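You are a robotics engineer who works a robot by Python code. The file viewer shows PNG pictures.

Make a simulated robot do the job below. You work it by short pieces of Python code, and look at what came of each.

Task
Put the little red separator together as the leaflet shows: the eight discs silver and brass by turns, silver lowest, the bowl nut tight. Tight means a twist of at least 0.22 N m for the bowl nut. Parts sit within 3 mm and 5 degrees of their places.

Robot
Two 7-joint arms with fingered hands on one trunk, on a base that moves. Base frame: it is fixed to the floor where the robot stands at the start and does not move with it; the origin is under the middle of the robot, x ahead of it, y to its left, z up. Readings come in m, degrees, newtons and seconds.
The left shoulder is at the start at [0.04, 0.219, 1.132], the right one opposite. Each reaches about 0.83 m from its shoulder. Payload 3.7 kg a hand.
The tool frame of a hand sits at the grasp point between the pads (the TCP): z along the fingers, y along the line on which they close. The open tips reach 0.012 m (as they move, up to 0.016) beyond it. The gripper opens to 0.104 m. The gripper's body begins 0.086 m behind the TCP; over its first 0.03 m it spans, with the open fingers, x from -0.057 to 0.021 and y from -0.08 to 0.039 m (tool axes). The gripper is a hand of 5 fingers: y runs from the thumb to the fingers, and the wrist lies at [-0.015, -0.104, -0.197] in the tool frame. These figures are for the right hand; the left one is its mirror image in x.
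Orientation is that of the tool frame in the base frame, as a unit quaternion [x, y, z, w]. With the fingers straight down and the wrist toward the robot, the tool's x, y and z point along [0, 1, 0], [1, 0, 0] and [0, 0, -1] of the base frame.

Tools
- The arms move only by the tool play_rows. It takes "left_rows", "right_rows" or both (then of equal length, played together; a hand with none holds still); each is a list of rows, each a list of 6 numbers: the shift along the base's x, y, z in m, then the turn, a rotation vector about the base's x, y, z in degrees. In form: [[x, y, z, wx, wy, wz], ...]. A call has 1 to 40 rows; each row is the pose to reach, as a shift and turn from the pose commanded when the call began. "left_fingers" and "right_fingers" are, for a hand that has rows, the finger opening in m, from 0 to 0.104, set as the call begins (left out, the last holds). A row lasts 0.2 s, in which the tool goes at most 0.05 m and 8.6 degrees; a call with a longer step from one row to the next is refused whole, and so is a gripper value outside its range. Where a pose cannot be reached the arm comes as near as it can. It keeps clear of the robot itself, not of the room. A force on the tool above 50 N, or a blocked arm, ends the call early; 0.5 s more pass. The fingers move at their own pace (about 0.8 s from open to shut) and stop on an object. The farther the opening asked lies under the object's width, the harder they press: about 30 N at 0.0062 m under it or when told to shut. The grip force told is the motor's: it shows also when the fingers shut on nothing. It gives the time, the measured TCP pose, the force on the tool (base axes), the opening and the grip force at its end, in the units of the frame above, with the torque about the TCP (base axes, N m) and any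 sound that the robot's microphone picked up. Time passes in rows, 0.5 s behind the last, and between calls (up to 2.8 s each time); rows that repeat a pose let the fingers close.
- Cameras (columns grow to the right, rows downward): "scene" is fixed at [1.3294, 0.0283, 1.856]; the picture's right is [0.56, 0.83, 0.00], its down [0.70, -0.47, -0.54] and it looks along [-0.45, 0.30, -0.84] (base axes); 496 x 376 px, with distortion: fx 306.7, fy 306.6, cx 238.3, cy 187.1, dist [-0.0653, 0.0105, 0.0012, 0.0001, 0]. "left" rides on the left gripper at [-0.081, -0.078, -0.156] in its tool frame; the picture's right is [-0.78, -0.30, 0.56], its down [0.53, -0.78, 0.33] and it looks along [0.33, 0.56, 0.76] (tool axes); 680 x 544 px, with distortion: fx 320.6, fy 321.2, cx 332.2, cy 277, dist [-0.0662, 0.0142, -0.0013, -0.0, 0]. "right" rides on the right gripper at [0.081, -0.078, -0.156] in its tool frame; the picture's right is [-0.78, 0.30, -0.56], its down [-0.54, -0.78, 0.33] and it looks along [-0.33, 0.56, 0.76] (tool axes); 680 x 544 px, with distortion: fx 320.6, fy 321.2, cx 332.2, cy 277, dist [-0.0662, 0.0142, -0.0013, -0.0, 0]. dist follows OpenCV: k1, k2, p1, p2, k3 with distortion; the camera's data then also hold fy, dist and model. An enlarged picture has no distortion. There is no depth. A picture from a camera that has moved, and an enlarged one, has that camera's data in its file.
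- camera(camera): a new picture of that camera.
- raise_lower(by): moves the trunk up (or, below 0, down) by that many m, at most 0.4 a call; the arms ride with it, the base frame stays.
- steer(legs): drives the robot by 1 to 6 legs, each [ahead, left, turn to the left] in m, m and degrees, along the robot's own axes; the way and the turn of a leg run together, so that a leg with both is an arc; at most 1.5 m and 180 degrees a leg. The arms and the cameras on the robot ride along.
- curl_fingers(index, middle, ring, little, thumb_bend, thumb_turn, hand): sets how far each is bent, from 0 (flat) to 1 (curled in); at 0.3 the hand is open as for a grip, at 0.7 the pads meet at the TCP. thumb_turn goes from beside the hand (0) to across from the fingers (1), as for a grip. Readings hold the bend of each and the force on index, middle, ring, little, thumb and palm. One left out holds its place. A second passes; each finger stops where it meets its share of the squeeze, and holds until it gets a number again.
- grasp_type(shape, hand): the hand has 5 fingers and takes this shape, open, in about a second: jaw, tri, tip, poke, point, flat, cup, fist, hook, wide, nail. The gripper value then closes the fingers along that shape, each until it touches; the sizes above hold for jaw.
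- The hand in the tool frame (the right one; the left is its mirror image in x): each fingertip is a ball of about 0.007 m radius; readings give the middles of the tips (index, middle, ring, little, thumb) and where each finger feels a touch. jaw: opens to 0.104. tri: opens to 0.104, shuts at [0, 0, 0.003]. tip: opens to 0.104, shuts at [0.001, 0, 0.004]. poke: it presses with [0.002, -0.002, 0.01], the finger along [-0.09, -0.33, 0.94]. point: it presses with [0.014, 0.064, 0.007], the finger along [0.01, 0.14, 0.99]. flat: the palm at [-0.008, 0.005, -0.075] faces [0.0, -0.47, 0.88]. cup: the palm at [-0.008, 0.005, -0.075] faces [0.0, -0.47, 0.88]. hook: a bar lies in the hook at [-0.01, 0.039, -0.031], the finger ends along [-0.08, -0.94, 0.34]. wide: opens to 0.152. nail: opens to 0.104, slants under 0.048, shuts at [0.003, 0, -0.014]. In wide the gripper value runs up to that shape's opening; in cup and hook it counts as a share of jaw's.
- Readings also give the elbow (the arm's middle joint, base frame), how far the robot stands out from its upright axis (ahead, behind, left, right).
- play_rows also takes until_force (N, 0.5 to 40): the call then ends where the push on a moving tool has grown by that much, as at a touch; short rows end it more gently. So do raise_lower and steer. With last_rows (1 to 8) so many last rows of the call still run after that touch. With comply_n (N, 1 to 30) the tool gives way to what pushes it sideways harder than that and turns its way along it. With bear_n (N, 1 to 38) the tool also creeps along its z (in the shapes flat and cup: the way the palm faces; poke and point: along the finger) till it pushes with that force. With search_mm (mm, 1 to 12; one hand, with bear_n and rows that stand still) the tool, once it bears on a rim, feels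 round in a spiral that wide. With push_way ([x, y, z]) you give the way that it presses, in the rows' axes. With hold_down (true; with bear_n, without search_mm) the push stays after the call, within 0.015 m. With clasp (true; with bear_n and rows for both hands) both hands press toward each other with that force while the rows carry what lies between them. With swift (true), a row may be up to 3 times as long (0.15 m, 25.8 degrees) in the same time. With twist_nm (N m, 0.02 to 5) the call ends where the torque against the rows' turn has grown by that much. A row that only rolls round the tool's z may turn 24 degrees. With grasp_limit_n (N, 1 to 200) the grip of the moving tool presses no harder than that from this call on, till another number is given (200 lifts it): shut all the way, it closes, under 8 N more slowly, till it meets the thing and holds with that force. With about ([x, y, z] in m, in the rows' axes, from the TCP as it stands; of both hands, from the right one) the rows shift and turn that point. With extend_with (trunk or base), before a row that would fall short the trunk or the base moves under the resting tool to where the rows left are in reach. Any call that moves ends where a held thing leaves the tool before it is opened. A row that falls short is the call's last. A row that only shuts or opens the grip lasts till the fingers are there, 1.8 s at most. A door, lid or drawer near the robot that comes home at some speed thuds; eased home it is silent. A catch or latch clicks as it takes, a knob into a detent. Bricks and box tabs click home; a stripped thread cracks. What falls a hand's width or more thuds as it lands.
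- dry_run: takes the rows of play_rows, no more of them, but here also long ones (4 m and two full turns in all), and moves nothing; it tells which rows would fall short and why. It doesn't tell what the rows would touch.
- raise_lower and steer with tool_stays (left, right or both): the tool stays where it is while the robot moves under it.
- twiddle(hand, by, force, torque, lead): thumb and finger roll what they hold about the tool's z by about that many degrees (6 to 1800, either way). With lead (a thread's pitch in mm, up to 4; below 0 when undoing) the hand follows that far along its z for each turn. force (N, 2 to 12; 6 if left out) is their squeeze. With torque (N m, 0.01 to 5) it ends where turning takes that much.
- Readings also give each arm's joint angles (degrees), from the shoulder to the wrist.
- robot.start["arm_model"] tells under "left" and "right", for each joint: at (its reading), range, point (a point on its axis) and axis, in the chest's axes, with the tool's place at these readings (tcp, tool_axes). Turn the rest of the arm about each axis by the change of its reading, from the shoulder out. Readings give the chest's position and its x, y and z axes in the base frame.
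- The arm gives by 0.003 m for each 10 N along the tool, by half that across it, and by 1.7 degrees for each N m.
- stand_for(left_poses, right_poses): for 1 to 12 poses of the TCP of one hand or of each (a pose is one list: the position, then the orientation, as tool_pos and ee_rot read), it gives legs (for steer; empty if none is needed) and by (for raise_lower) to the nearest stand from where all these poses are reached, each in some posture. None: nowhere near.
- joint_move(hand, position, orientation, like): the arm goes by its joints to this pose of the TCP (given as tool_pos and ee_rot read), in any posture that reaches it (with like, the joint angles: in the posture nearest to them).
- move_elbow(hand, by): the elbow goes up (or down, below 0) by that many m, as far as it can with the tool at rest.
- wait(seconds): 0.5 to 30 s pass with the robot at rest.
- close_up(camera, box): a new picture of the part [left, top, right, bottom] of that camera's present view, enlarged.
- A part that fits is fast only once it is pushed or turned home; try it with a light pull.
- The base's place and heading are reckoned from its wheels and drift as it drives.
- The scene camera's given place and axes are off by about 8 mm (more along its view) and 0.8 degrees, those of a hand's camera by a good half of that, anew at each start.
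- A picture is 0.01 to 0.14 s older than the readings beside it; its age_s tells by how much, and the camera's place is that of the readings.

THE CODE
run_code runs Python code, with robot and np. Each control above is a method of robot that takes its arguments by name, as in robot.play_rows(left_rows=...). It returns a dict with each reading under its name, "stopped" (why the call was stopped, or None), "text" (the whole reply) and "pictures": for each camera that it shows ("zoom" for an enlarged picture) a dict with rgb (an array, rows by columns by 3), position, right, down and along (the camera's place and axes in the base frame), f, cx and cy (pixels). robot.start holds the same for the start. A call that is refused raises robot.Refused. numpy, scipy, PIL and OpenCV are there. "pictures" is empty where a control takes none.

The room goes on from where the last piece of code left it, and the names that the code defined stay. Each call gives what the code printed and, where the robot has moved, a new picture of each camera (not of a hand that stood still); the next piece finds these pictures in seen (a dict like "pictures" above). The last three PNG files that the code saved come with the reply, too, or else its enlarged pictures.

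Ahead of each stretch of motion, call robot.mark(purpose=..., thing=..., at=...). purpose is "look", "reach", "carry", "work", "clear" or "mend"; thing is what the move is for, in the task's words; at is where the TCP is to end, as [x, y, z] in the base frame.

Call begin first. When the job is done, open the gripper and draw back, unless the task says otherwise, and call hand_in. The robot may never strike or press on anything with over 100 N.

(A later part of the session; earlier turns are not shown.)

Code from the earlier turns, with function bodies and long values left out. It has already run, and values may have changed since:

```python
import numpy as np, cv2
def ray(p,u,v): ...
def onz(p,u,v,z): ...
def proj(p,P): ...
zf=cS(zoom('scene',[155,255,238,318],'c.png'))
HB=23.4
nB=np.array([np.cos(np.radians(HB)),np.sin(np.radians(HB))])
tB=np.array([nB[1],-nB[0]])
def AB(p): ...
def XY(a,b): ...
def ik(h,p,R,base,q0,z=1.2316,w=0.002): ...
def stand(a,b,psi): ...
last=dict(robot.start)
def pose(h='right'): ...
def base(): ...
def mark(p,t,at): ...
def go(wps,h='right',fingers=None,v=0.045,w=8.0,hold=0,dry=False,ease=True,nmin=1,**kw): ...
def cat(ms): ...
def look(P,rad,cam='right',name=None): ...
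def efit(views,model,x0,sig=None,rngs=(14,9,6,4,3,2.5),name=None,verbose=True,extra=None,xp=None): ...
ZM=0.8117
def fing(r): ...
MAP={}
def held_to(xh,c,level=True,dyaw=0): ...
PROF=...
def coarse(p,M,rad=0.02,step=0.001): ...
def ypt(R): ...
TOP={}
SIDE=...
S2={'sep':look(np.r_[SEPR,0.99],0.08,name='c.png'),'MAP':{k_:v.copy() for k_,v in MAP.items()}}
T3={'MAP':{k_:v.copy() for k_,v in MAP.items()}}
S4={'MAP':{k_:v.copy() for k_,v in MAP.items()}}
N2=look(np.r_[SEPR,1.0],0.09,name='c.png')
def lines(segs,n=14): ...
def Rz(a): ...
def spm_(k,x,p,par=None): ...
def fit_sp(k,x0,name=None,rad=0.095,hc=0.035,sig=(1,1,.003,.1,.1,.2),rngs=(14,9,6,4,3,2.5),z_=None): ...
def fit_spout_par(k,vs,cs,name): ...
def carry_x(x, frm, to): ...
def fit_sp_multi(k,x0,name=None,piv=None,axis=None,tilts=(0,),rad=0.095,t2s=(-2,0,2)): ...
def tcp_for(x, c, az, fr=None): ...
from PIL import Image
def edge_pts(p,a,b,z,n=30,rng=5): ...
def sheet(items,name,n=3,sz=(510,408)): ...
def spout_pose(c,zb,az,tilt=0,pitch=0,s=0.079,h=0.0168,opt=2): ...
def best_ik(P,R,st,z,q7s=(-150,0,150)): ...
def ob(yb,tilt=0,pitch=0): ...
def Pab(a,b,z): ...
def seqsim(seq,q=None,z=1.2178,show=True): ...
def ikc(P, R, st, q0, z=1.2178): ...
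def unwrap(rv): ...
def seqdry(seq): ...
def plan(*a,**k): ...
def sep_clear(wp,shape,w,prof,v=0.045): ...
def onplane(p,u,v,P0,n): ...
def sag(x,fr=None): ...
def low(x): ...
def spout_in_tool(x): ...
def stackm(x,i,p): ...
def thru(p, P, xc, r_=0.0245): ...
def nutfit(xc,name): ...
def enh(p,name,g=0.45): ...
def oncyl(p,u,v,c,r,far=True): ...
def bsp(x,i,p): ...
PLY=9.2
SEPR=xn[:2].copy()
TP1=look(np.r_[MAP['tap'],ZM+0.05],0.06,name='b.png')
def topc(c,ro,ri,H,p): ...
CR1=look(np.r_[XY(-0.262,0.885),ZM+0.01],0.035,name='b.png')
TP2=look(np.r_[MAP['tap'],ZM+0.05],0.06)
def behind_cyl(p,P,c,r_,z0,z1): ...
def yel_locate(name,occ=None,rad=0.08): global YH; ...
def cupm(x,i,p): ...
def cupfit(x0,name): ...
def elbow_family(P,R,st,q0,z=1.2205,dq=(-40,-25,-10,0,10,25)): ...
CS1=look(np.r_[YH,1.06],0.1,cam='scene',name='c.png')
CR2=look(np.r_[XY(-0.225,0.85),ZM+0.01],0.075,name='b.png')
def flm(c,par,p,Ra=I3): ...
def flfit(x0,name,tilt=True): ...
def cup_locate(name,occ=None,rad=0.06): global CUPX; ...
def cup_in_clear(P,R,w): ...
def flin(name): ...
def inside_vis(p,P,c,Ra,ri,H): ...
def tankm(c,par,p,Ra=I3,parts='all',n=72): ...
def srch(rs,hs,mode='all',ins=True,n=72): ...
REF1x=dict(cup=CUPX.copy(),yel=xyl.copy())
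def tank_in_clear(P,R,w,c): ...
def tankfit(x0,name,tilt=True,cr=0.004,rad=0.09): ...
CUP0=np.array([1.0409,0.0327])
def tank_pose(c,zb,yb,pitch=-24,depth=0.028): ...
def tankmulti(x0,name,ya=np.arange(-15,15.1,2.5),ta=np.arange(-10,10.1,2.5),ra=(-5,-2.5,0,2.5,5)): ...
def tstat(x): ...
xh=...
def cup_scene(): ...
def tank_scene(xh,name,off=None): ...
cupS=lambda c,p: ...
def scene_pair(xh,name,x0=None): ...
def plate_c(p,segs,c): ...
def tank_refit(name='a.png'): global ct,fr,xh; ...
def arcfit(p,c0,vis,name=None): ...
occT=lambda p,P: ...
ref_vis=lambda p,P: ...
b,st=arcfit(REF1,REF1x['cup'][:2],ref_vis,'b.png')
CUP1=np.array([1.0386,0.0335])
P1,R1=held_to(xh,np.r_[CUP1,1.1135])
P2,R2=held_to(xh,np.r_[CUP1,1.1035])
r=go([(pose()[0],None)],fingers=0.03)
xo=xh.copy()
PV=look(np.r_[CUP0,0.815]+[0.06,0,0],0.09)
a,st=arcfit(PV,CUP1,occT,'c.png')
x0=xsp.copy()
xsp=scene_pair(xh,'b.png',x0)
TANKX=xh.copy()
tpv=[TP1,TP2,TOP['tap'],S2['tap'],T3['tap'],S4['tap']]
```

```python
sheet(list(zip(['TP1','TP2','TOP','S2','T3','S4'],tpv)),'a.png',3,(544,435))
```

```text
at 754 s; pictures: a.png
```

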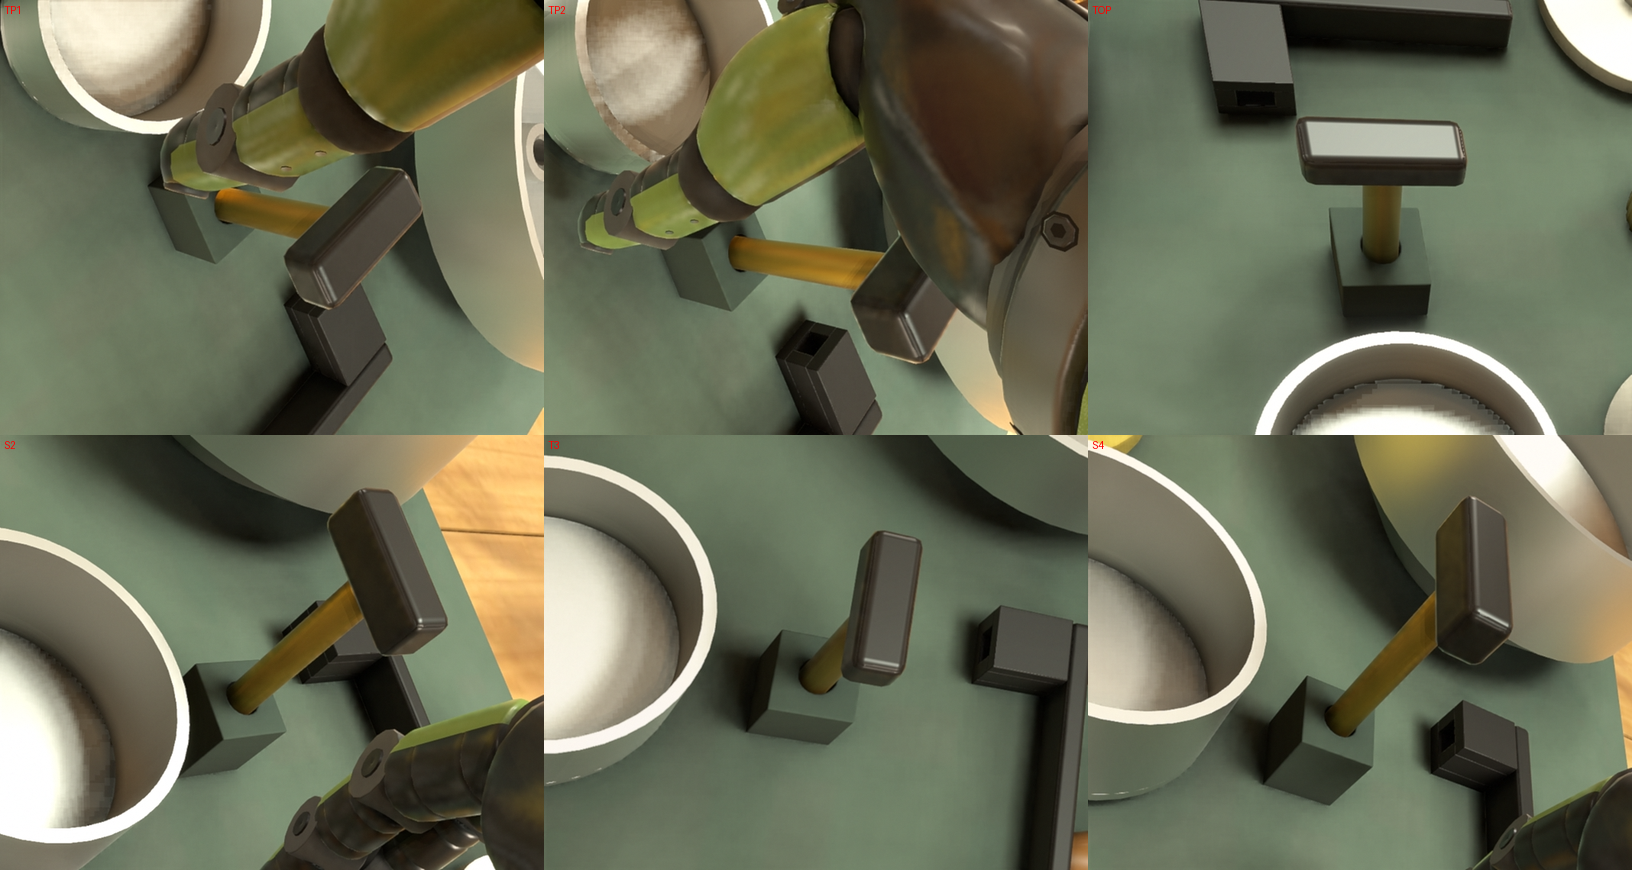

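```python
def boxm(c,R,hs,p,rho=0.0,n=8,inner=False):
    # outline of a (rounded) box; inner: also the edges between two visible faces
    hs=np.array(hs,float)-rho;cam=R.T@(np.array(p['position'])-c);Ps=[];Ts=[];Ms=[];t=np.linspace(-.8,.8,n)
    for a in range(3):
        b,d=(a+1)%3,(a+2)%3
        for sb in(-1,1):
            for sd in(-1,1):
                P=np.zeros((n,3));P[:,a]=t*hs[a];P[:,b]=sb*hs[b];P[:,d]=sd*hs[d];e=np.eye(3)[a]
                vb,vd=sb*cam[b]>hs[b]+rho*0,sd*cam[d]>hs[d];o=np.cross(e,cam-P);o/=np.linalg.norm(o,axis=1,keepdims=True);w=np.zeros(3);w[b],w[d]=sb,sd;o*=np.sign(o@w)[:,None]
                Ps.append(P+rho*o);Ts.append(np.tile(e,(n,1)));Ms.append(np.full(n,(vb!=vd) or (inner and vb and vd)))
    return np.vstack(Ps)@R.T+c,np.vstack(Ts)@R.T,np.concatenate(Ms)
def rodm(a,b,r_,p,n=12):
    a,b=np.array(a,float),np.array(b,float);e=(b-a)/np.linalg.norm(b-a);P=a+np.linspace(0,1,n)[:,None]*(b-a);v=np.array(p['position'])-P;v-=np.outer(v@e,e);D=np.linalg.norm(v,axis=1,keepdims=True);v/=D;o=np.cross(e,v);s_=r_/D
    return np.vstack([P+r_*(sg*o*np.sqrt(1-s_**2)+v*s_) for sg in(1,-1)]),np.tile(e,(2*n,1)),np.ones(2*n,bool)
def hit_box(p,P,c,R,hs,m=0.0005):
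    o=R.T@(np.array(p['position'])-c);b=(P-c)@R;d=o-b;hs=np.array(hs)+m
    with np.errstate(divide='ignore',invalid='ignore'): t1=(-hs-b)/d;t2=(hs-b)/d
    tn=np.minimum(t1,t2).max(1);tf=np.maximum(t1,t2).min(1);return (tf>np.maximum(tn,0.005))
def tapm(c,R,par,p,holder=None,h0=0.026):
    L,W,Ht,zc,rs=par[:5];cT=c+R@[0,0,zc];A=boxm(cT,R,[L,W,Ht],p,0.002,n=10)
    P,T,m=rodm(c+R@[0,0,h0],c+R@[0,0,zc-Ht-0.002],rs,p,16);out=[A,(P,T,m&~hit_box(p,P,cT,R,[L,W,Ht]))]
    if holder is not None:
        hc,hR=holder;hw,hh=par[5:7];P,T,m=boxm(hc+[0,0,hh/2],hR,[hw,hw,hh/2],p,0,n=6,inner=True);out.append((P,T,m&~hit_box(p,P,cT,R,[L,W,Ht])&~hit_box(p,P,c+R@[0,0,0.05],R,[rs,rs,0.03])))
    return cat(out)
par0=np.array([0.02,0.0065,0.0075,0.084,0.005,0.012,0.022]);Rb=Rz(np.radians(HB));vs=[TOP['tap'],S2['tap'],T3['tap'],S4['tap'],TP1]
res=[]
for zc_ in (0.080,0.084,0.088):
  for hh in (0.02,0.024):
    pr=par0.copy();pr[3]=zc_;pr[6]=hh;cs=[]
    for p in vs:
        c=np.r_[0.664,0.625,ZM];cs.append(c[:2]+coarse(p,tapm(c,Rb,pr,p,(c,Rb)),0.012,0.001))
    mod=lambda x,i,p:tapm(np.r_[x[9+2*i:11+2*i],ZM],Rz(x[7]),x[:7],p,(np.r_[x[9+2*i:11+2*i],ZM],Rz(x[8])))
    x,st=efit(vs,mod,np.r_[pr,np.radians(HB),np.radians(HB),np.concatenate(cs)],rngs=(14,10,7,5,3,2.5),verbose=False);res.append((sum(s[0] for s in st),x));print(x[:7].round(4),np.degrees(x[7:9]).round(1),[s[:2] for s in st])
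x=max(res,key=lambda a:a[0])[1];x,st=efit(vs,mod,x,rngs=(2.5,),name='t.png');TPP=x[:7].copy();tapx=x
im=np.array(Image.open('t.png'));Image.fromarray(np.vstack([im[:,:680*2],im[:,680*3:]])).save('a.png')
```

```text
[0.0202 0.0072 0.0072 0.0794 0.0053 0.0132 0.0148] [23.5 23.8] [(73, 131), (85, 136), (71, 118), (72, 133), (62, 131)]
[0.0206 0.0068 0.009  0.0772 0.0052 0.0131 0.0175] [23.7 23.7] [(81, 130), (81, 136), (70, 118), (70, 132), (65, 130)]
[0.02   0.0069 0.0078 0.0858 0.0051 0.0127 0.023 ] [23.4 23.7] [(95, 132), (80, 137), (86, 119), (85, 135), (80, 132)]
[0.02   0.0069 0.0077 0.0861 0.0051 0.0127 0.0231] [23.4 23.7] [(95, 132), (82, 137), (85, 119), (81, 135), (78, 132)]
[0.0195 0.0067 0.0074 0.0975 0.0049 0.0124 0.0295] [23.5 23.6] [(111, 134), (121, 138), (113, 123), (115, 136), (94, 133)]
[0.0199 0.0068 0.0077 0.0886 0.0051 0.0127 0.0237] [23.4 23.6] [(103, 133), (86, 138), (88, 119), (90, 135), (85, 132)]
fit [0.0195 0.0067 0.0074 0.0975 0.0049 0.0124 0.0294 0.4094 0.4115 0.663  0.6225 0.6556 0.6222 0.6612 0.6265 0.6594 0.6251 0.6634 0.6211] [(112, 134, 0.53), (121, 138, 0.48), (113, 123, 0.41), (116, 136, 0.55), (96, 133, 0.51)]
at 754 s; pictures: a.png
```

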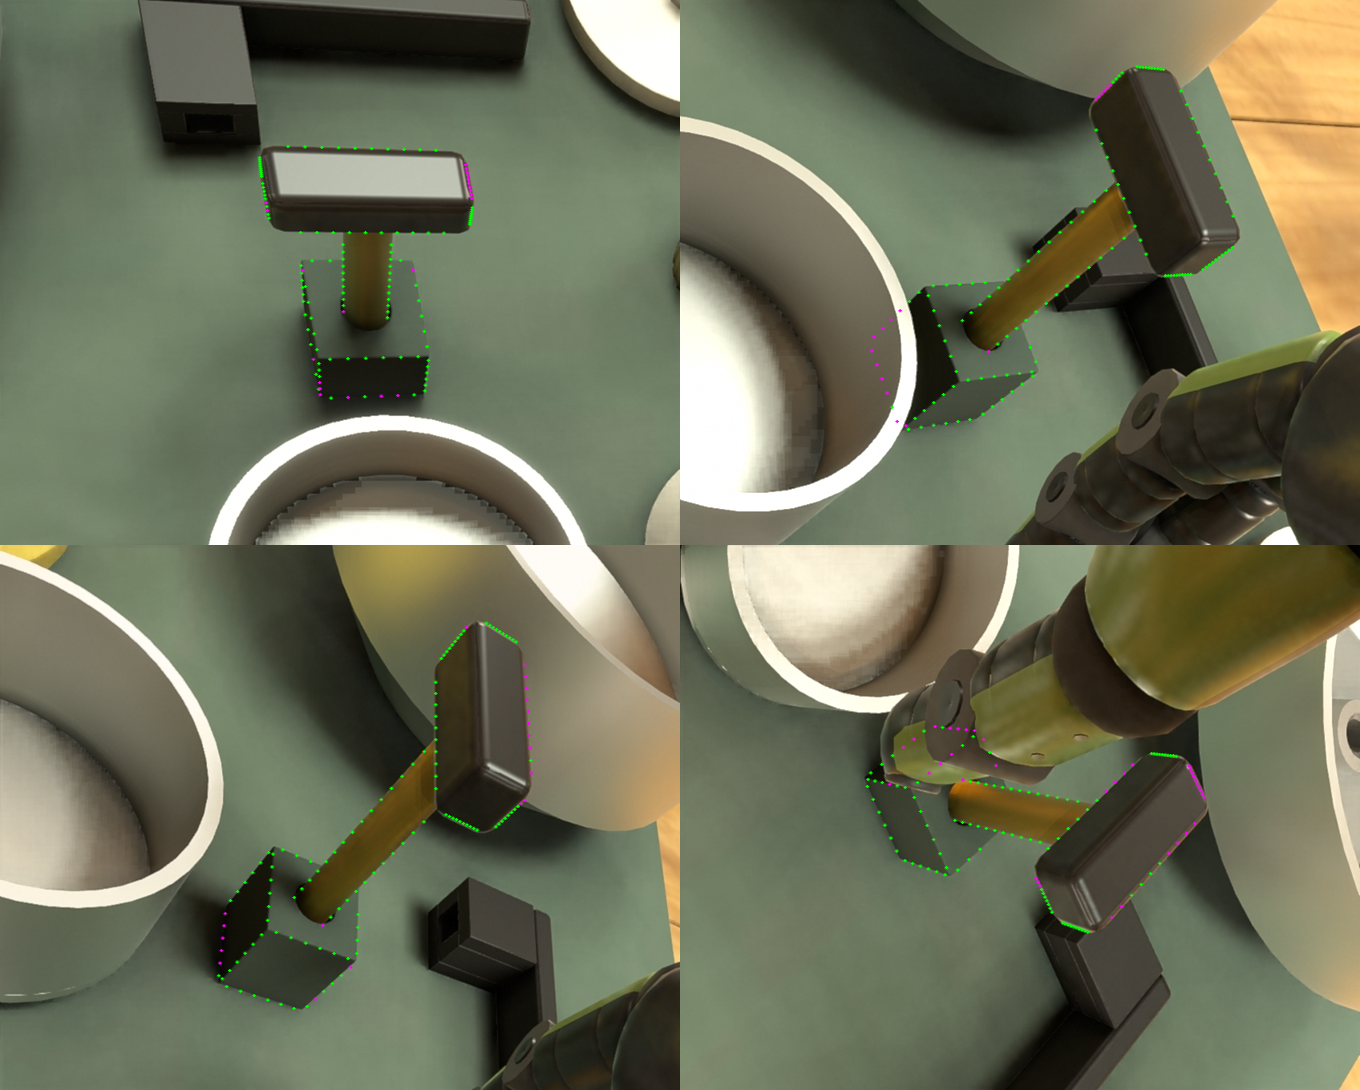

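```python
MAP['tap']=np.array([0.662,0.622]);PROF['tap']=[(0.017,0),(0.017,0.03),(0.005,0.0301),(0.005,0.09),(0.02,0.0901),(0.02,0.105)]
b0=base();TAP_B=PLY+90-HB
for yb,pt,tl in ((90,0,0),(90,10,0),(90,0,-15),(90,10,-15),(-90,0,0)):
    R=ob(yb,tl,pt);P=np.r_[MAP['tap'],ZM+0.0975]-R@[0,0,0.004]
    print('pick',yb,pt,tl,best_ik(P,R,b0,1.2205,(-150,0,150)))
for yb,pt,tl in ((TAP_B-90,0,0),(TAP_B-90,10,0),(TAP_B-90,0,-15),(TAP_B-90,10,-15),(TAP_B+90,0,0)):
  for z in (1.30,1.21):
    R=ob(yb,tl,pt);P=np.r_[TANKX[:2],z]-R@[0,0,0.004]
    print('place',yb,pt,tl,z,best_ik(P,R,b0,1.2205,(-150,0,150)))
```

```text
pick 90 0 0 (10, [81, 56, -97, 63, -77, 39, 162], 0.108, [0.07, 0.79], 1.19)
pick 90 10 0 (13, [75, 61, -93, 70, -75, 27, 159], 0.098, [0.1, 0.8], 1.18)
pick 90 0 -15 (5, [98, 53, -126, 75, -102, 27, -167], 0.107, [0.06, 0.79], 1.24)
pick 90 10 -15 (17, [85, 61, -109, 81, -124, 23, -155], 0.077, [0.1, 0.8], 1.2)
pick -90 0 0 None
place -14.199999999999989 0 0 1.3 (10, [75, 131, -33, 78, -112, 105, -154], 0.241, [0.43, 0.67], 1.29)
place -14.199999999999989 0 0 1.21 (10, [99, 132, -50, 91, -121, 105, -152], 0.176, [0.44, 0.67], 1.2)
place -14.199999999999989 10 0 1.3 (10, [80, 137, -39, 90, -112, 96, -149], 0.248, [0.45, 0.64], 1.28)
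place -14.199999999999989 10 0 1.21 (12, [106, 135, -54, 101, -126, 100, -151], 0.167, [0.45, 0.65], 1.17)
place -14.199999999999989 0 -15 1.3 (11, [62, 136, -39, 81, -108, 100, -154], 0.281, [0.42, 0.65], 1.34)
place -14.199999999999989 0 -15 1.21 (12, [82, 135, -54, 94, -118, 100, -149], 0.23, [0.45, 0.65], 1.26)
place -14.199999999999989 10 -15 1.3 (11, [72, 136, -40, 92, -118, 99, -150], 0.261, [0.44, 0.65], 1.3)
place -14.199999999999989 10 -15 1.21 (11, [100, 133, -57, 104, -135, 104, -151], 0.175, [0.44, 0.66], 1.2)
place 165.8 0 0 1.3 None
place 165.8 0 0 1.21 None
at 754 s; pictures: none, as the robot has not moved
```

```python
def crankm(c,R,par,p,hole=True):
    # frame: x = u (out along the socket axis), y = a (socket to handle), origin at the centre of the socket's mouth
    bw,bl,t,aw,a0,La,a1,hr,hl,sw=par;out=[]
    B=(c+R@[bl/2,0,0],R,[bl/2,bw,bw]);A=(c+R@[bl+t/2,(La+a1-a0)/2,0],R,[t/2,(La+a1+a0)/2,aw]);H=(c+R@[bl+t+hl/2,La,0],R,[hl/2,hr*.8,hr*.8])
    P,T,m=boxm(*B,p,0,n=6,inner=True);out.append((P,T,m&~hit_box(p,P,*A,m=0.0003)&~hit_box(p,P,*H)))
    P,T,m=boxm(*A,p,0.0015,n=10);out.append((P,T,m&~hit_box(p,P,*B,m=0.0003)&~hit_box(p,P,*H)))
    P,T,m=rodm(c+R@[bl+t+0.007,La,0],c+R@[bl+t+hl-0.007,La,0],hr,p,8);out.append((P,T,m&~hit_box(p,P,*A)))
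    if hole:
        P,T,m=lines([((0,-sw,s*sw),(0,sw,s*sw)) for s in(1,-1)]+[((0,s*sw,-sw),(0,s*sw,sw)) for s in(1,-1)],4);v=R.T@(np.array(p['position'])-c)
        out.append((P@R.T+c,T@R.T,m&(v[0]<-0.2*np.linalg.norm(v))))
    return cat(out)
def Rcr(yaw): # lying crank: u at world heading yaw, a to its right, n down
    u=np.array([np.cos(yaw),np.sin(yaw),0]);a=np.array([np.sin(yaw),-np.cos(yaw),0]);return np.c_[u,a,np.cross(u,a)]
# first guesses from the top view CR2
zt=ZM+0.022;pts={k:AB(onz(CR2,u,v,zt)).round(4) for k,(u,v) in dict(m1=(147,296),m2=(248,320),b1=(207,199),b2=(298,225),a1=(226,175),a2=(541,274)).items()};print(pts)
print({k:AB(onz(CR2,u,v,ZM+0.011)).round(4) for k,(u,v) in dict(h1=(478,247),h2=(545,262),h3=(523,120),h4=(580,135),he=(553,113)).items()})
sheet([('CR1',CR1),('CR2',CR2),('TOP',TOP['crank']),('T3',T3['crank']),('N2',N2),('zf',zf)],'a.png',3,(544,435))
```

```text
{'m1': array([-0.2499,  0.8864]), 'm2': array([-0.25 ,  0.865]), 'b1': array([-0.2246,  0.8861]), 'b2': array([-0.2244,  0.8649]), 'a1': array([-0.2174,  0.8852]), 'a2': array([-0.2176,  0.7972])}
{'h1': array([-0.2129,  0.8165]), 'h2': array([-0.2109,  0.7941]), 'h3': array([-0.1655,  0.8172]), 'h4': array([-0.1623,  0.796 ]), 'he': array([-0.1583,  0.8081])}
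at 754 s; pictures: a.png
```

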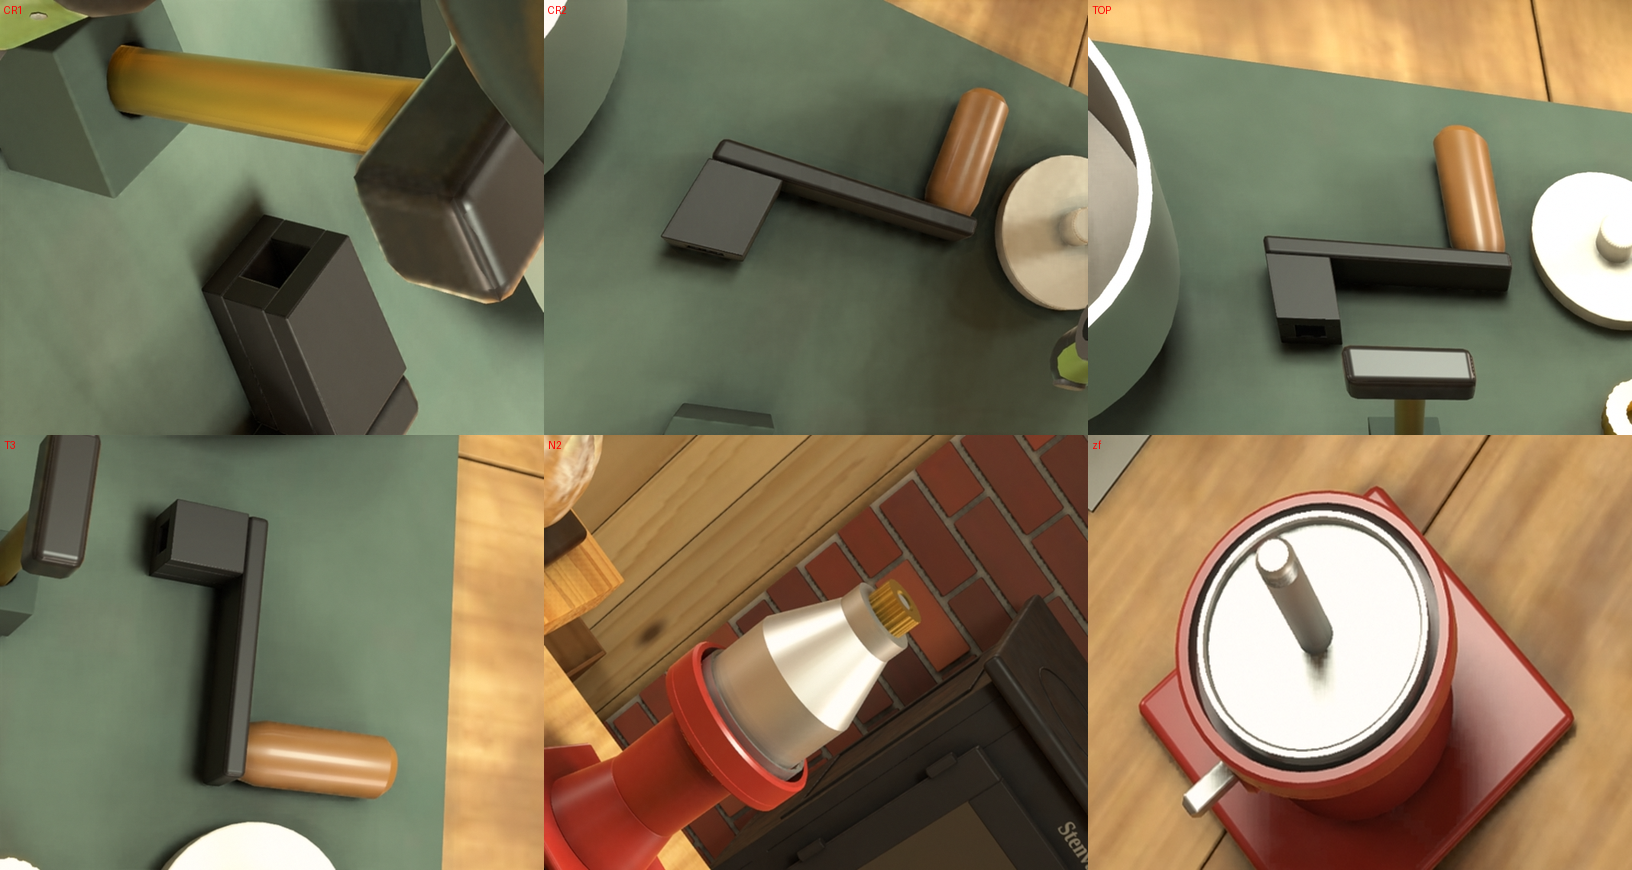

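```python
par0=np.array([0.0107,0.0255,0.007,0.010,0.010,0.069,0.010,0.011,0.052,0.0057]);yw=np.radians(HB-90)
vs=[CR2,TOP['crank'],T3['crank'],CR1,TOP['tap'],S4['tap']];cs=[]
for p in vs:
    c=np.r_[XY(-0.25,0.8757),ZM+0.011];cs.append(c[:2]+coarse(p,crankm(c,Rcr(yw),par0,p),0.014,0.0007))
print([AB(c).round(4) for c in cs])
mod=lambda x,i,p:crankm(x[11+3*i:14+3*i],Rcr(x[10]),x[:10],p)
x,st=efit(vs,mod,np.r_[par0,yw,np.c_[cs,np.full(len(vs),ZM+0.011)].ravel()],sig=[1]*8+[1e-4,1,1]+[1,1,.001]*len(vs),rngs=(14,10,7,5,3,2.5),name='t.png');CRP=x[:10].copy();crx=x;print(CRP.round(4),np.degrees(x[10])-HB)
im=np.array(Image.open('t.png'));Image.fromarray(np.vstack([im[:,:680*2],im[:,680*2:680*4]])).save('a.png')
# views that show the shaft
sh=np.r_[SEPR,0.89]+0.07*np.array([np.cos(np.radians(-80.8)),np.sin(np.radians(-80.8)),0]);c=[]
for k,v in list(globals().items()):
    if isinstance(v,dict) and 'rgb' in v and 'along' in v:
        d=sh-np.array(v['position']);uv=proj(v,sh)[0]
        if d@np.array(v['along'])>0 and 0<uv[0]<v['rgb'].shape[1] and 0<uv[1]<v['rgb'].shape[0] and v['f']/np.linalg.norm(d)>1100: c.append((k,v))
print([k for k,v in c]);sheet(c[:20],'b.png',5,(320,256))
```

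```text
[array([-0.25  ,  0.8757]), array([-0.2526,  0.8821]), array([-0.2576,  0.8828]), array([-0.2525,  0.8806]), array([-0.2526,  0.8821]), array([-0.2578,  0.8806])]
fit [ 0.0108  0.0256  0.0078  0.0108  0.0106  0.0692  0.0106  0.011   0.052   0.0051 -1.1598  0.7046  0.5772  0.822   0.7093  0.5824  0.8229  0.7081  0.587
  0.8231  0.7088  0.581   0.8221  0.7093  0.5824  0.8228  0.7067  0.5859  0.8222] [(105, 112, 0.53), (107, 121, 0.43), (94, 134, 0.52), (60, 133, 0.43), (65, 121, 0.38), (75, 134, 0.45)]
[0.0108 0.0256 0.0078 0.0108 0.0106 0.0692 0.0106 0.011  0.052  0.0051] -89.84986370602127
['zb', 'zbS', 'zf', 's3', 's4', 'W6', 'hq', 'PL1', 'H1', 'PL2', 'N1', 'N2', 'PL3', 'SB2', 'Ys', 'BL1', 'Vp', 'Yh', 'CS1', 'REF1', 'SD1', 'SD2', 'PV']
at 754 s; pictures: a.png, b.png
```

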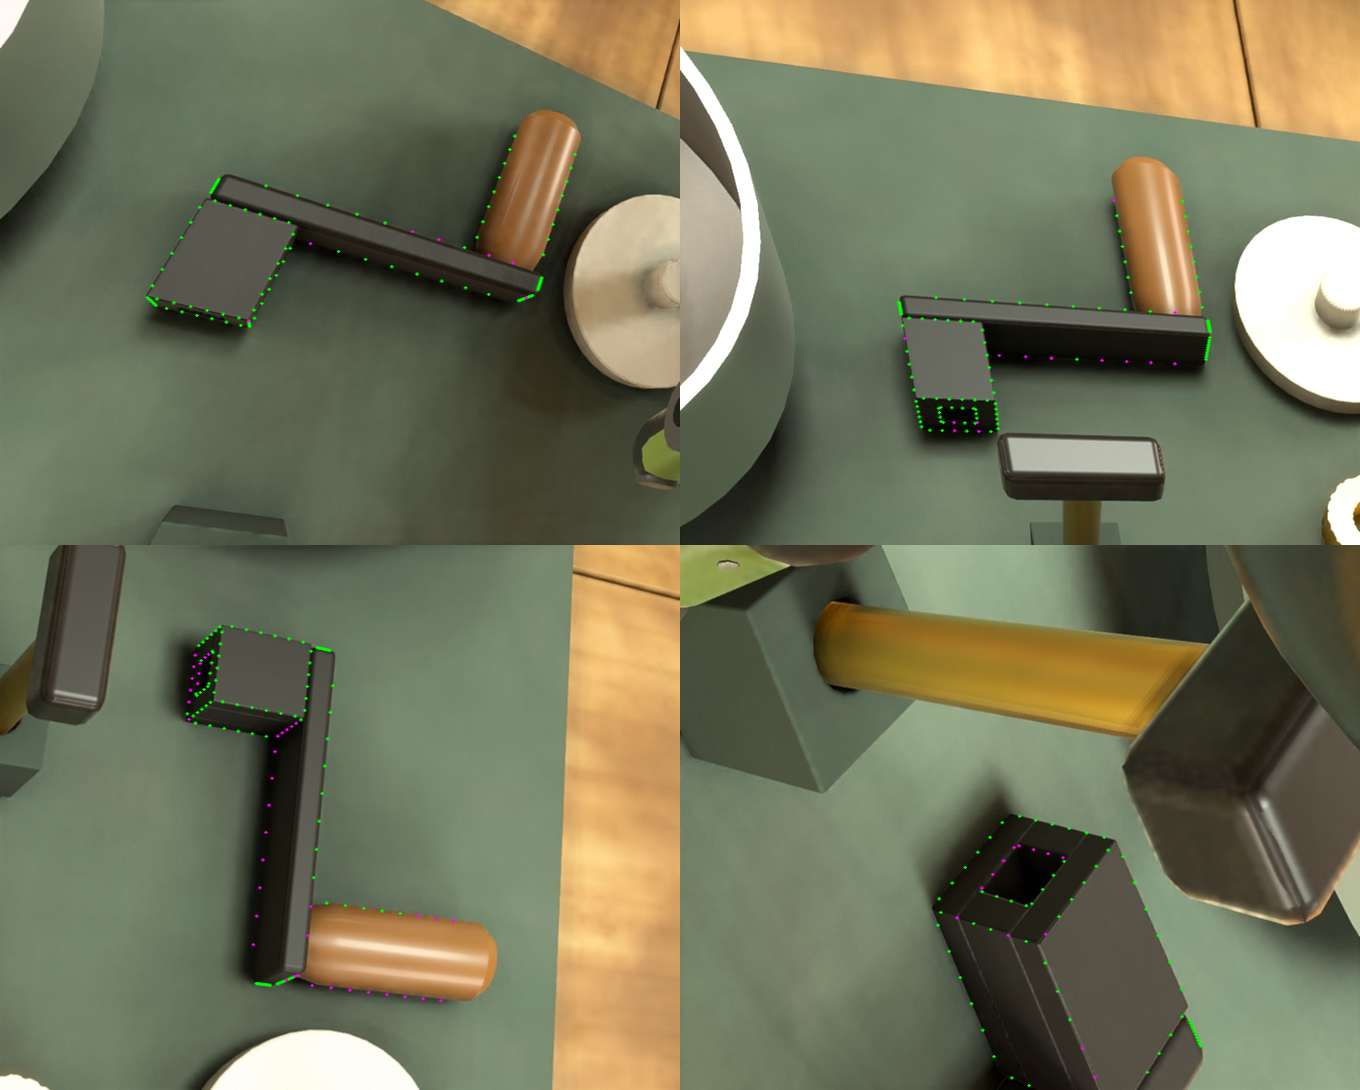

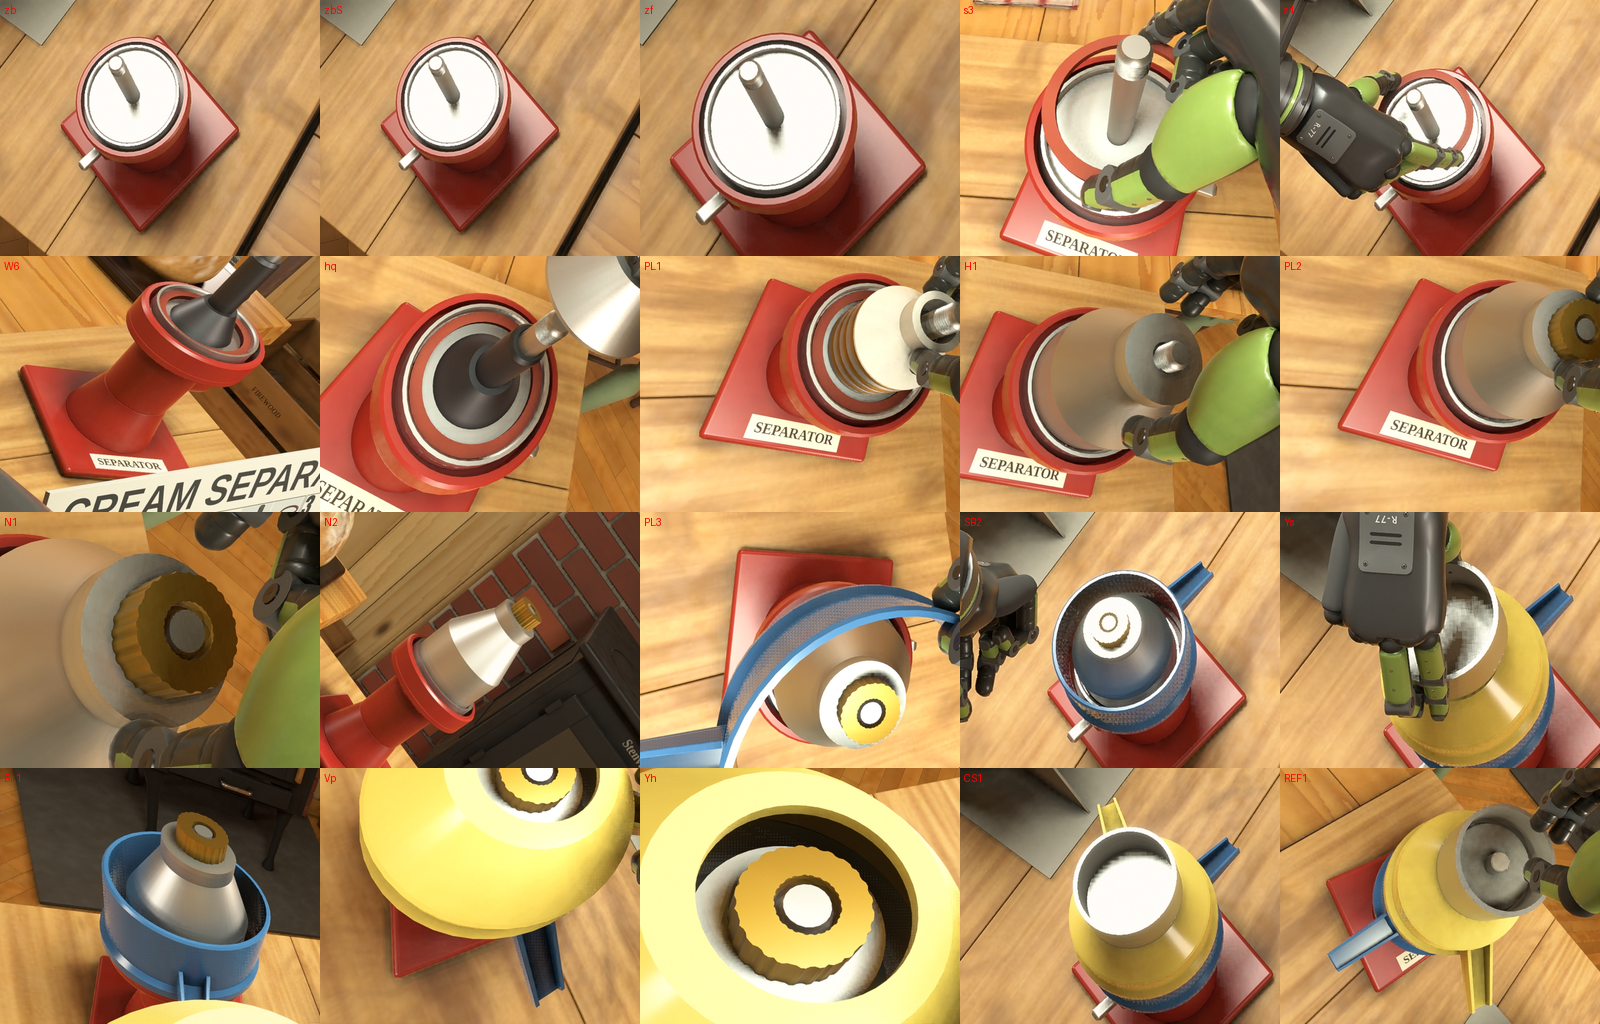

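```python
CS0=xsp[:2].copy();dzs=xsp[4]
SH1=look(np.r_[CS0,0.89]+0.06*np.array([np.cos(np.radians(-80.8)),np.sin(np.radians(-80.8)),0]),0.03,cam='scene',name='b.png')
for p,nm in ((CS1,'CS1'),):
    us=np.array([np.cos(np.radians(-80.8)),np.sin(np.radians(-80.8)),0]);ns=np.cross(us,[0,0,1])
    for u,v in [(210,363),(238,340)]:
        X=onplane(p,u,v,np.r_[CS0,0],ns);print(nm,(u,v),'radial',((X[:2]-CS0)@us[:2]).round(4),'z',(X[2]-dzs).round(4))
Image.fromarray(SIDE['sep']['rgb'][330:420,220:340]).resize((960,720),Image.BICUBIC).save('a.png')
```

```text
CS1 (210, 363) radial 0.0862 z 0.8783
CS1 (238, 340) radial 0.0646 z 0.8747
at 754 s; pictures: b.png, a.png
```

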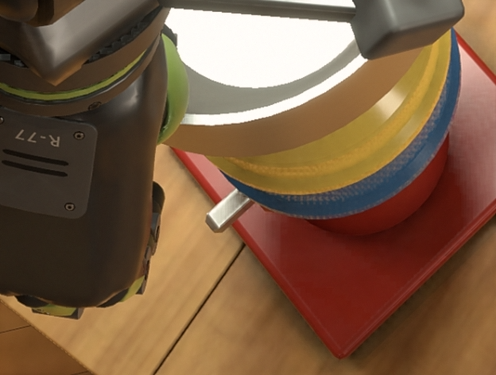

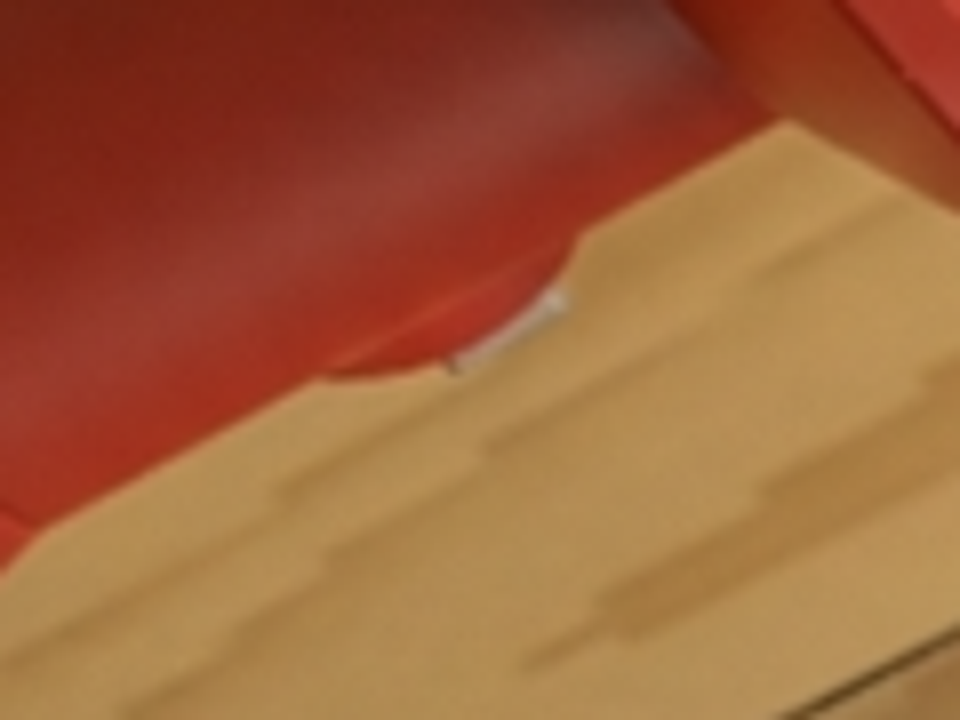

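```python
p=SIDE['sep'];print(p['position'])
o,d=ray(p,283.7,371.5);c_=np.r_[1.040,0.040]+0.08*us[:2];t=((c_-o[:2])@d[:2])/(d[:2]@d[:2]);print('shaft z',(o+t*d).round(4))
o,d=ray(p,349,262);t=((np.r_[1.04,0.04]-o[:2])@d[:2])/(d[:2]@d[:2])
CRM=np.array([0.708,0.581])  # mouth of the socket on the mat
def cr_pt(u,a): return CRM+u*tB-a*nB
def fam(P,R,st,q0):
    q,e,J=ik('right',P,R,st,np.array(q0,float),z=1.2205,w=0.004)
    return [(o[0],o[2]) for o in elbow_family(P,R,st,q,dq=(-25,0,25)) if o[1]<0.1]
for psi,A in ((71.6,0.03),(71.6,-0.02),(71.6,-0.07),(60,-0.05),(60,-0.1)):
    st_=stand(A,0.272,psi);print('stand',psi,A)
    R=ob(-90);print('  tap pick',fam(np.r_[MAP['tap'],ZM+0.1015],R,st_,[60,70,-80,80,-100,100,10]))
    R=ob(TAP_B-90);print('  tap hi',best_ik(np.r_[TANKX[:2],1.303],R,st_,1.2205,(-150,)),best_ik(np.r_[TANKX[:2],1.215],R,st_,1.2205,(-150,)))
    R=ob(-90);print('  crank pick',fam(np.r_[cr_pt(0.0295,0.04),ZM+0.017],R,st_,[60,70,-80,100,-100,100,10]))
```

```text
[0.4469 0.8214 0.9769]
shaft z [ 1.0511 -0.0401  0.8885]
stand 71.6 0.03
  tap pick [([85, 31, -111, 31, -84, 108, -20], 0.151), ([78, 32, -86, 32, -106, 115, -21], 0.129), ([77, 32, -84, 31, -107, 115, -21], 0.128)]
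  tap hi (1, [64, 143, -46, 58, -92, 87, -171], 0.295, [0.33, 0.62], 1.34) (5, [87, 141, -51, 73, -110, 90, -167], 0.224, [0.35, 0.62], 1.24)
  crank pick [([77, 48, -109, 60, -87, 98, -6], 0.09), ([65, 49, -84, 60, -102, 107, -7], 0.055), ([53, 47, -62, 60, -117, 115, -10], 0.024)]
stand 71.6 -0.02
  tap pick [([89, 45, -114, 55, -83, 106, -10], 0.155), ([77, 47, -89, 55, -99, 115, -10], 0.121), ([77, 47, -88, 56, -99, 115, -10], 0.12)]
  tap hi None None
  crank pick [([77, 58, -108, 73, -90, 97, -2], 0.101), ([61, 59, -83, 73, -101, 106, -3], 0.068), ([46, 56, -58, 73, -114, 115, -6], 0.033)]
stand 71.6 -0.07
  tap pick [([90, 56, -112, 70, -86, 106, -5], 0.157), ([75, 57, -87, 70, -98, 115, -5], 0.121), ([74, 57, -86, 70, -98, 115, -5], 0.12)]
  tap hi None None
  crank pick [([76, 67, -108, 84, -93, 96, 0], 0.111), ([58, 67, -83, 84, -101, 103, -1], 0.082), ([40, 65, -58, 84, -110, 111, -3], 0.052)]
stand 60 -0.05
  tap pick [([88, 29, -115, 46, -82, 106, -15], 0.158), ([79, 31, -90, 46, -102, 115, -16], 0.122), ([79, 31, -90, 47, -103, 115, -16], 0.121)]
  tap hi None None
  crank pick [([79, 44, -111, 67, -90, 98, -5], 0.093), ([66, 45, -86, 67, -105, 108, -7], 0.053), ([56, 44, -68, 67, -117, 115, -9], 0.024)]
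stand 60 -0.1
  tap pick [([91, 40, -116, 64, -83, 105, -9], 0.163), ([78, 43, -91, 64, -100, 115, -9], 0.122), ([78, 43, -91, 64, -100, 115, -9], 0.121)]
  tap hi None None
  crank pick [([79, 53, -110, 79, -93, 97, -2], 0.101), ([63, 54, -85, 79, -105, 107, -4], 0.062), ([50, 52, -64, 79, -116, 115, -7], 0.027)]
at 754 s; pictures: none, as the robot has not moved
```

```python
s=robot.camera(camera='scene')['pictures']['scene'];r_=robot.camera(camera='right')['pictures']['right'];l_=robot.camera(camera='left')['pictures']['left']
z_=look(np.array([0.85,0.35,0.9]),0.5,cam='scene',name='a.png')
Image.fromarray(np.hstack([r_['rgb'],l_['rgb']])).save('b.png')
print(last['text'])
```

```text
t: 754.0
left_tool_pos: [-0.196, 0.2903, 1.2871]
left_ee_rot: [-0.045, 0.999, 0.001, 0.002]
left_ft_force: [-0.8, 0.4, -0.6]
left_mean force: [-0.14, 0.14, -0.05]
left_moment: [0.0, 0.03, 0.01]
left_width: 0.1039
left_grasp_force: 0.1
left_shape: jaw
left_bend: [0.3, 0.3, 0.3, 0.3, 0.3, 0.97]
left_finger forces: [0.0, 0.1, 0.0, 0.1, 0.0, 0.1]
left_fingertips: [[-0.0054, 0.0575, 0.0031], [0.011, 0.0592, 0.0038], [0.0282, 0.0602, -0.001], [0.0432, 0.0572, -0.0202], [0.0006, -0.0585, 0.002]]
left_joint angles: [83.1, 78.9, -22.9, 97.6, 85.0, -114.4, 13.1]
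left_elbow: [-0.2303, 0.0452, 1.2311]
right_tool_pos: [1.0822, -0.032, 1.1594]
right_ee_rot: [0.906, 0.37, -0.154, -0.137]
right_ft_force: [0.1, -0.3, 0.3]
right_mean force: [0.2, 0.03, 0.31]
right_moment: [0.0, 0.01, -0.03]
right_width: 0.03
right_grasp_force: 0.2
right_shape: tri
right_bend: [0.58, 0.59, 0.95, 0.96, 0.58, 1.0]
right_finger forces: [0.0, 0.1, 0.0, 0.0, 0.0, 0.1]
right_fingertips: [[0.0089, 0.0216, 0.0038], [-0.008, 0.0215, 0.0039], [-0.0249, -0.0059, -0.0559], [-0.0361, -0.008, -0.0621], [0.0006, -0.0227, 0.0026]]
right_joint angles: [51.2, 125.1, -68.8, 40.9, -85.9, 98.9, -124.0]
right_elbow: [0.7999, -0.0623, 1.3317]
right joints allow a turn about the tool's z of: [20.0, -50.0]
trunk travel left (down, up): [-0.457, 0.014]
robot x, y, heading: [0.3064, -0.0192, 94.9]
stands out: [0.43, 0.302, 0.591, 0.843]
chest position: [0.3059, -0.0212, 1.2205]
chest axes: [[-0.0878, 0.9961, 0.0007], [-0.9961, -0.0878, 0.0006], [0.0006, -0.0007, 1.0]]
at 754 s; pictures: a.png, b.png
```

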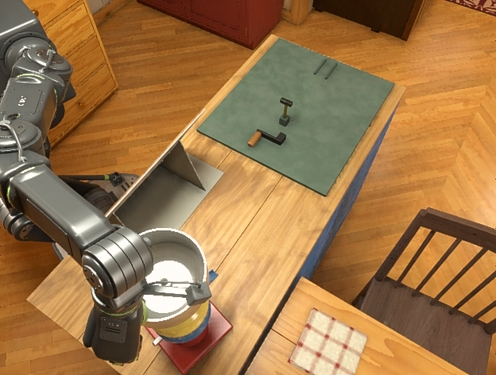

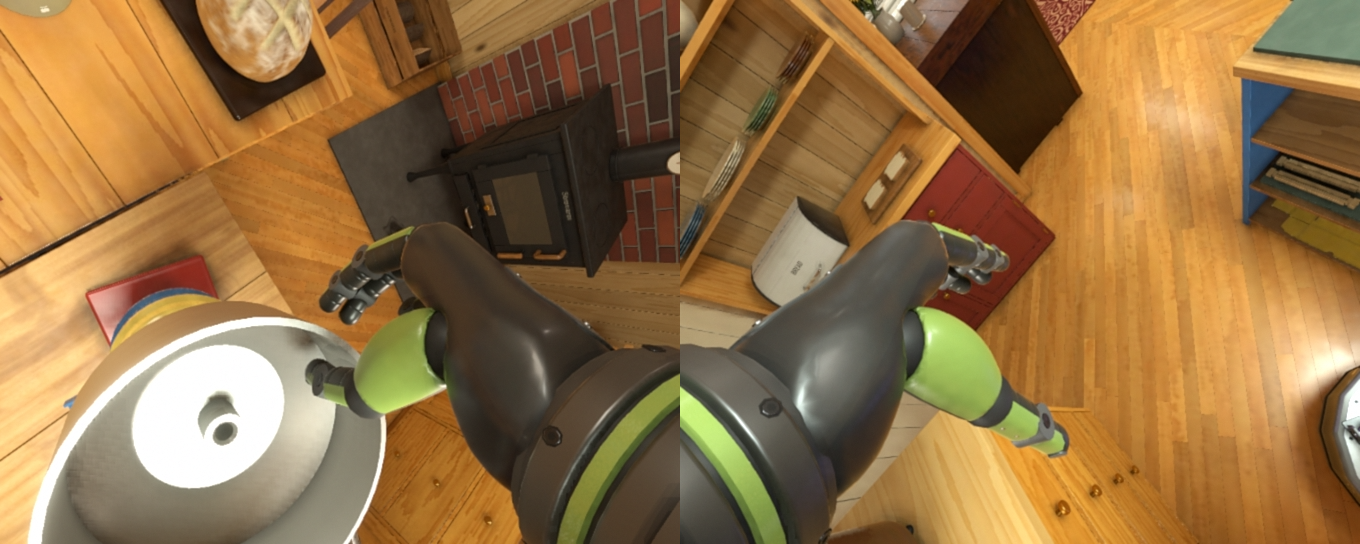

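```python
import time
TANK0=tankfit(TANKX,'a.png');B0=base().copy()
p_,R_=pose();print(AB(p_),ypt(R_))
tp=MAP['tap'];zt=ZM+0.0975+0.004
S0=base()
for a in (0.08,0.05,0.02,-0.02):
    st=stand(a,0.272,71.6);print('--- stand',a)
    seq=[(p_+[0,0,0.07],R_,S0),(Pab(0.25,0.92,1.27),ob(-75,0,-15),S0),(np.r_[tp,zt+0.12],ob(-90),st),(np.r_[tp,zt],ob(-90),st),(np.r_[tp,zt+0.1],ob(-90),st),(Pab(0.1,0.9,1.28),ob(-40),S0),(np.r_[TANK0[:2],1.305],ob(-14.2),S0),(np.r_[TANK0[:2],1.215],ob(-14.2),S0)]
    seqsim(seq,z=1.2205);print(seqdry(seq))
```

```text
tank [1.037  0.0363 1.1053] tilt [ 0.1 -0.2] [(230, 328, 0.28)]
[0.4592 0.9805] [-71.  -11.  -21.2]
--- stand 0.08
[  36.  123.  -58.   25.  -83.  105. -134.] margin 10 err 0.01 leaf 0.265 elbow [0.34 0.73] 1.36
[ 35. 143. -42.  84. -71. 106. -75.] margin 4 err 0.0 leaf 0.256 elbow [0.36 0.65] 1.43
[-66. 147.  36.  52. -59. 100. -16.] margin 0 err 4.65 leaf 0.139 elbow [-0.08  0.73] 1.32
[-66. 147.  20.  66. -50.  75. -13.] margin 0 err 7.75 leaf 0.209 elbow [-0.07  0.73] 1.31
[-66. 147.  33.  54. -57.  96. -15.] margin 0 err 6.63 leaf 0.221 elbow [-0.08  0.73] 1.32
[ 25. 127.  -8.  99. -90. 115. -78.] margin 0 err 1.89 leaf 0.131 elbow [0.31 0.72] 1.4
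[  67.  139.  -40.   78.  -99.   95. -151.] margin 3 err 0.0 leaf 0.263 elbow [0.44 0.64] 1.32
[  80.  142.  -55.   91. -103.   88. -146.] margin 5 err 0.0 leaf 0.252 elbow [0.46 0.62] 1.27
right hand would fall short: row 3, 4, 5, 6 (row 3: joint 1, 2 at its end (1 is at the shoulder); short by 0.068 m and 3.0 degrees; another posture of the arm reaches the last pose; with extend_with the robot looks for a place from which the rows are in reach)
--- stand 0.05
[  36.  123.  -58.   25.  -83.  105. -134.] margin 10 err 0.01 leaf 0.265 elbow [0.34 0.73] 1.36
[ 35. 143. -42.  84. -71. 106. -75.] margin 4 err 0.0 leaf 0.256 elbow [0.36 0.65] 1.43
[-66. 147.  33.  52. -57. 103. -17.] margin 0 err 2.81 leaf 0.144 elbow [-0.11  0.73] 1.32
[-66. 147.  18.  67. -49.  76. -13.] margin 0 err 6.1 leaf 0.221 elbow [-0.1   0.73] 1.31
[-66. 147.  30.  54. -55.  98. -16.] margin 0 err 4.92 leaf 0.232 elbow [-0.11  0.73] 1.32
[ 25. 127.  -8.  99. -90. 115. -78.] margin 0 err 0.27 leaf 0.122 elbow [0.31 0.72] 1.4
[  67.  139.  -40.   78.  -99.   95. -151.] margin 3 err 0.0 leaf 0.263 elbow [0.44 0.64] 1.32
[  80.  142.  -55.   91. -103.   88. -146.] margin 5 err 0.0 leaf 0.252 elbow [0.46 0.62] 1.27
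right hand would fall short: row 3, 4, 5 (row 3: joint 1, 2 at its end (1 is at the shoulder); short by 0.04 m and 2.0 degrees; another posture of the arm reaches the last pose; with extend_with the robot looks for a place from which the rows are in reach)
--- stand 0.02
[  36.  123.  -58.   25.  -83.  105. -134.] margin 10 err 0.01 leaf 0.265 elbow [0.34 0.73] 1.36
[ 35. 143. -42.  84. -71. 106. -75.] margin 4 err 0.0 leaf 0.256 elbow [0.36 0.65] 1.43
[-66. 147.  30.  52. -55. 104. -18.] margin 0 err 1.0 leaf 0.148 elbow [-0.14  0.73] 1.32
[-66. 147.  16.  68. -48.  78. -14.] margin 0 err 4.5 leaf 0.235 elbow [-0.13  0.73] 1.31
[-66. 147.  27.  54. -53. 100. -18.] margin 0 err 3.27 leaf 0.239 elbow [-0.14  0.73] 1.31
[ 25. 127.  -8.  99. -90. 115. -78.] margin 0 err 0.0 leaf 0.116 elbow [0.31 0.72] 1.4
[  67.  139.  -40.   78.  -99.   95. -151.] margin 3 err 0.0 leaf 0.263 elbow [0.44 0.64] 1.32
[  80.  142.  -55.   91. -103.   88. -146.] margin 5 err 0.0 leaf 0.252 elbow [0.46 0.62] 1.27
right hand would fall short: row 3, 4, 5 (row 3: joint 1, 2 at its end (1 is at the shoulder); short by 0.012 m and 1.0 degrees; another posture of the arm reaches the last pose; with extend_with the robot looks for a place from which the rows are in reach)
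--- stand -0.02
[  36.  123.  -58.   25.  -83.  105. -134.] margin 10 err 0.01 leaf 0.265 elbow [0.34 0.73] 1.36
[ 35. 143. -42.  84. -71. 106. -75.] margin 4 err 0.0 leaf 0.256 elbow [0.36 0.65] 1.43
[-60. 147.  18.  60. -49. 100. -19.] margin 0 err 0.0 leaf 0.155 elbow [-0.16  0.73] 1.34
[-66. 147.  12.  69. -46.  78. -16.] margin 0 err 2.47 leaf 0.243 elbow [-0.17  0.74] 1.31
[-62. 147.  18.  60. -49.  98. -19.] margin 0 err 1.15 leaf 0.244 elbow [-0.17  0.73] 1.33
[ 22. 135. -14.  99. -83. 106. -79.] margin 4 err 0.0 leaf 0.108 elbow [0.31 0.69] 1.43
[  63.  142.  -43.   78.  -93.   90. -151.] margin 4 err 0.0 leaf 0.263 elbow [0.44 0.62] 1.34
[  75.  145.  -58.   91.  -98.   83. -144.] margin 2 err 0.0 leaf 0.252 elbow [0.46 0.61] 1.3
right hand would fall short: row 4, 5 (row 4: joint 1, 2 at its end (1 is at the shoulder); short by 0.057 m and 0.0 degrees; another posture of the arm reaches the last pose; with extend_with the robot looks for a place from which the rows are in reach)
at 754 s; pictures: scene, a.png
```

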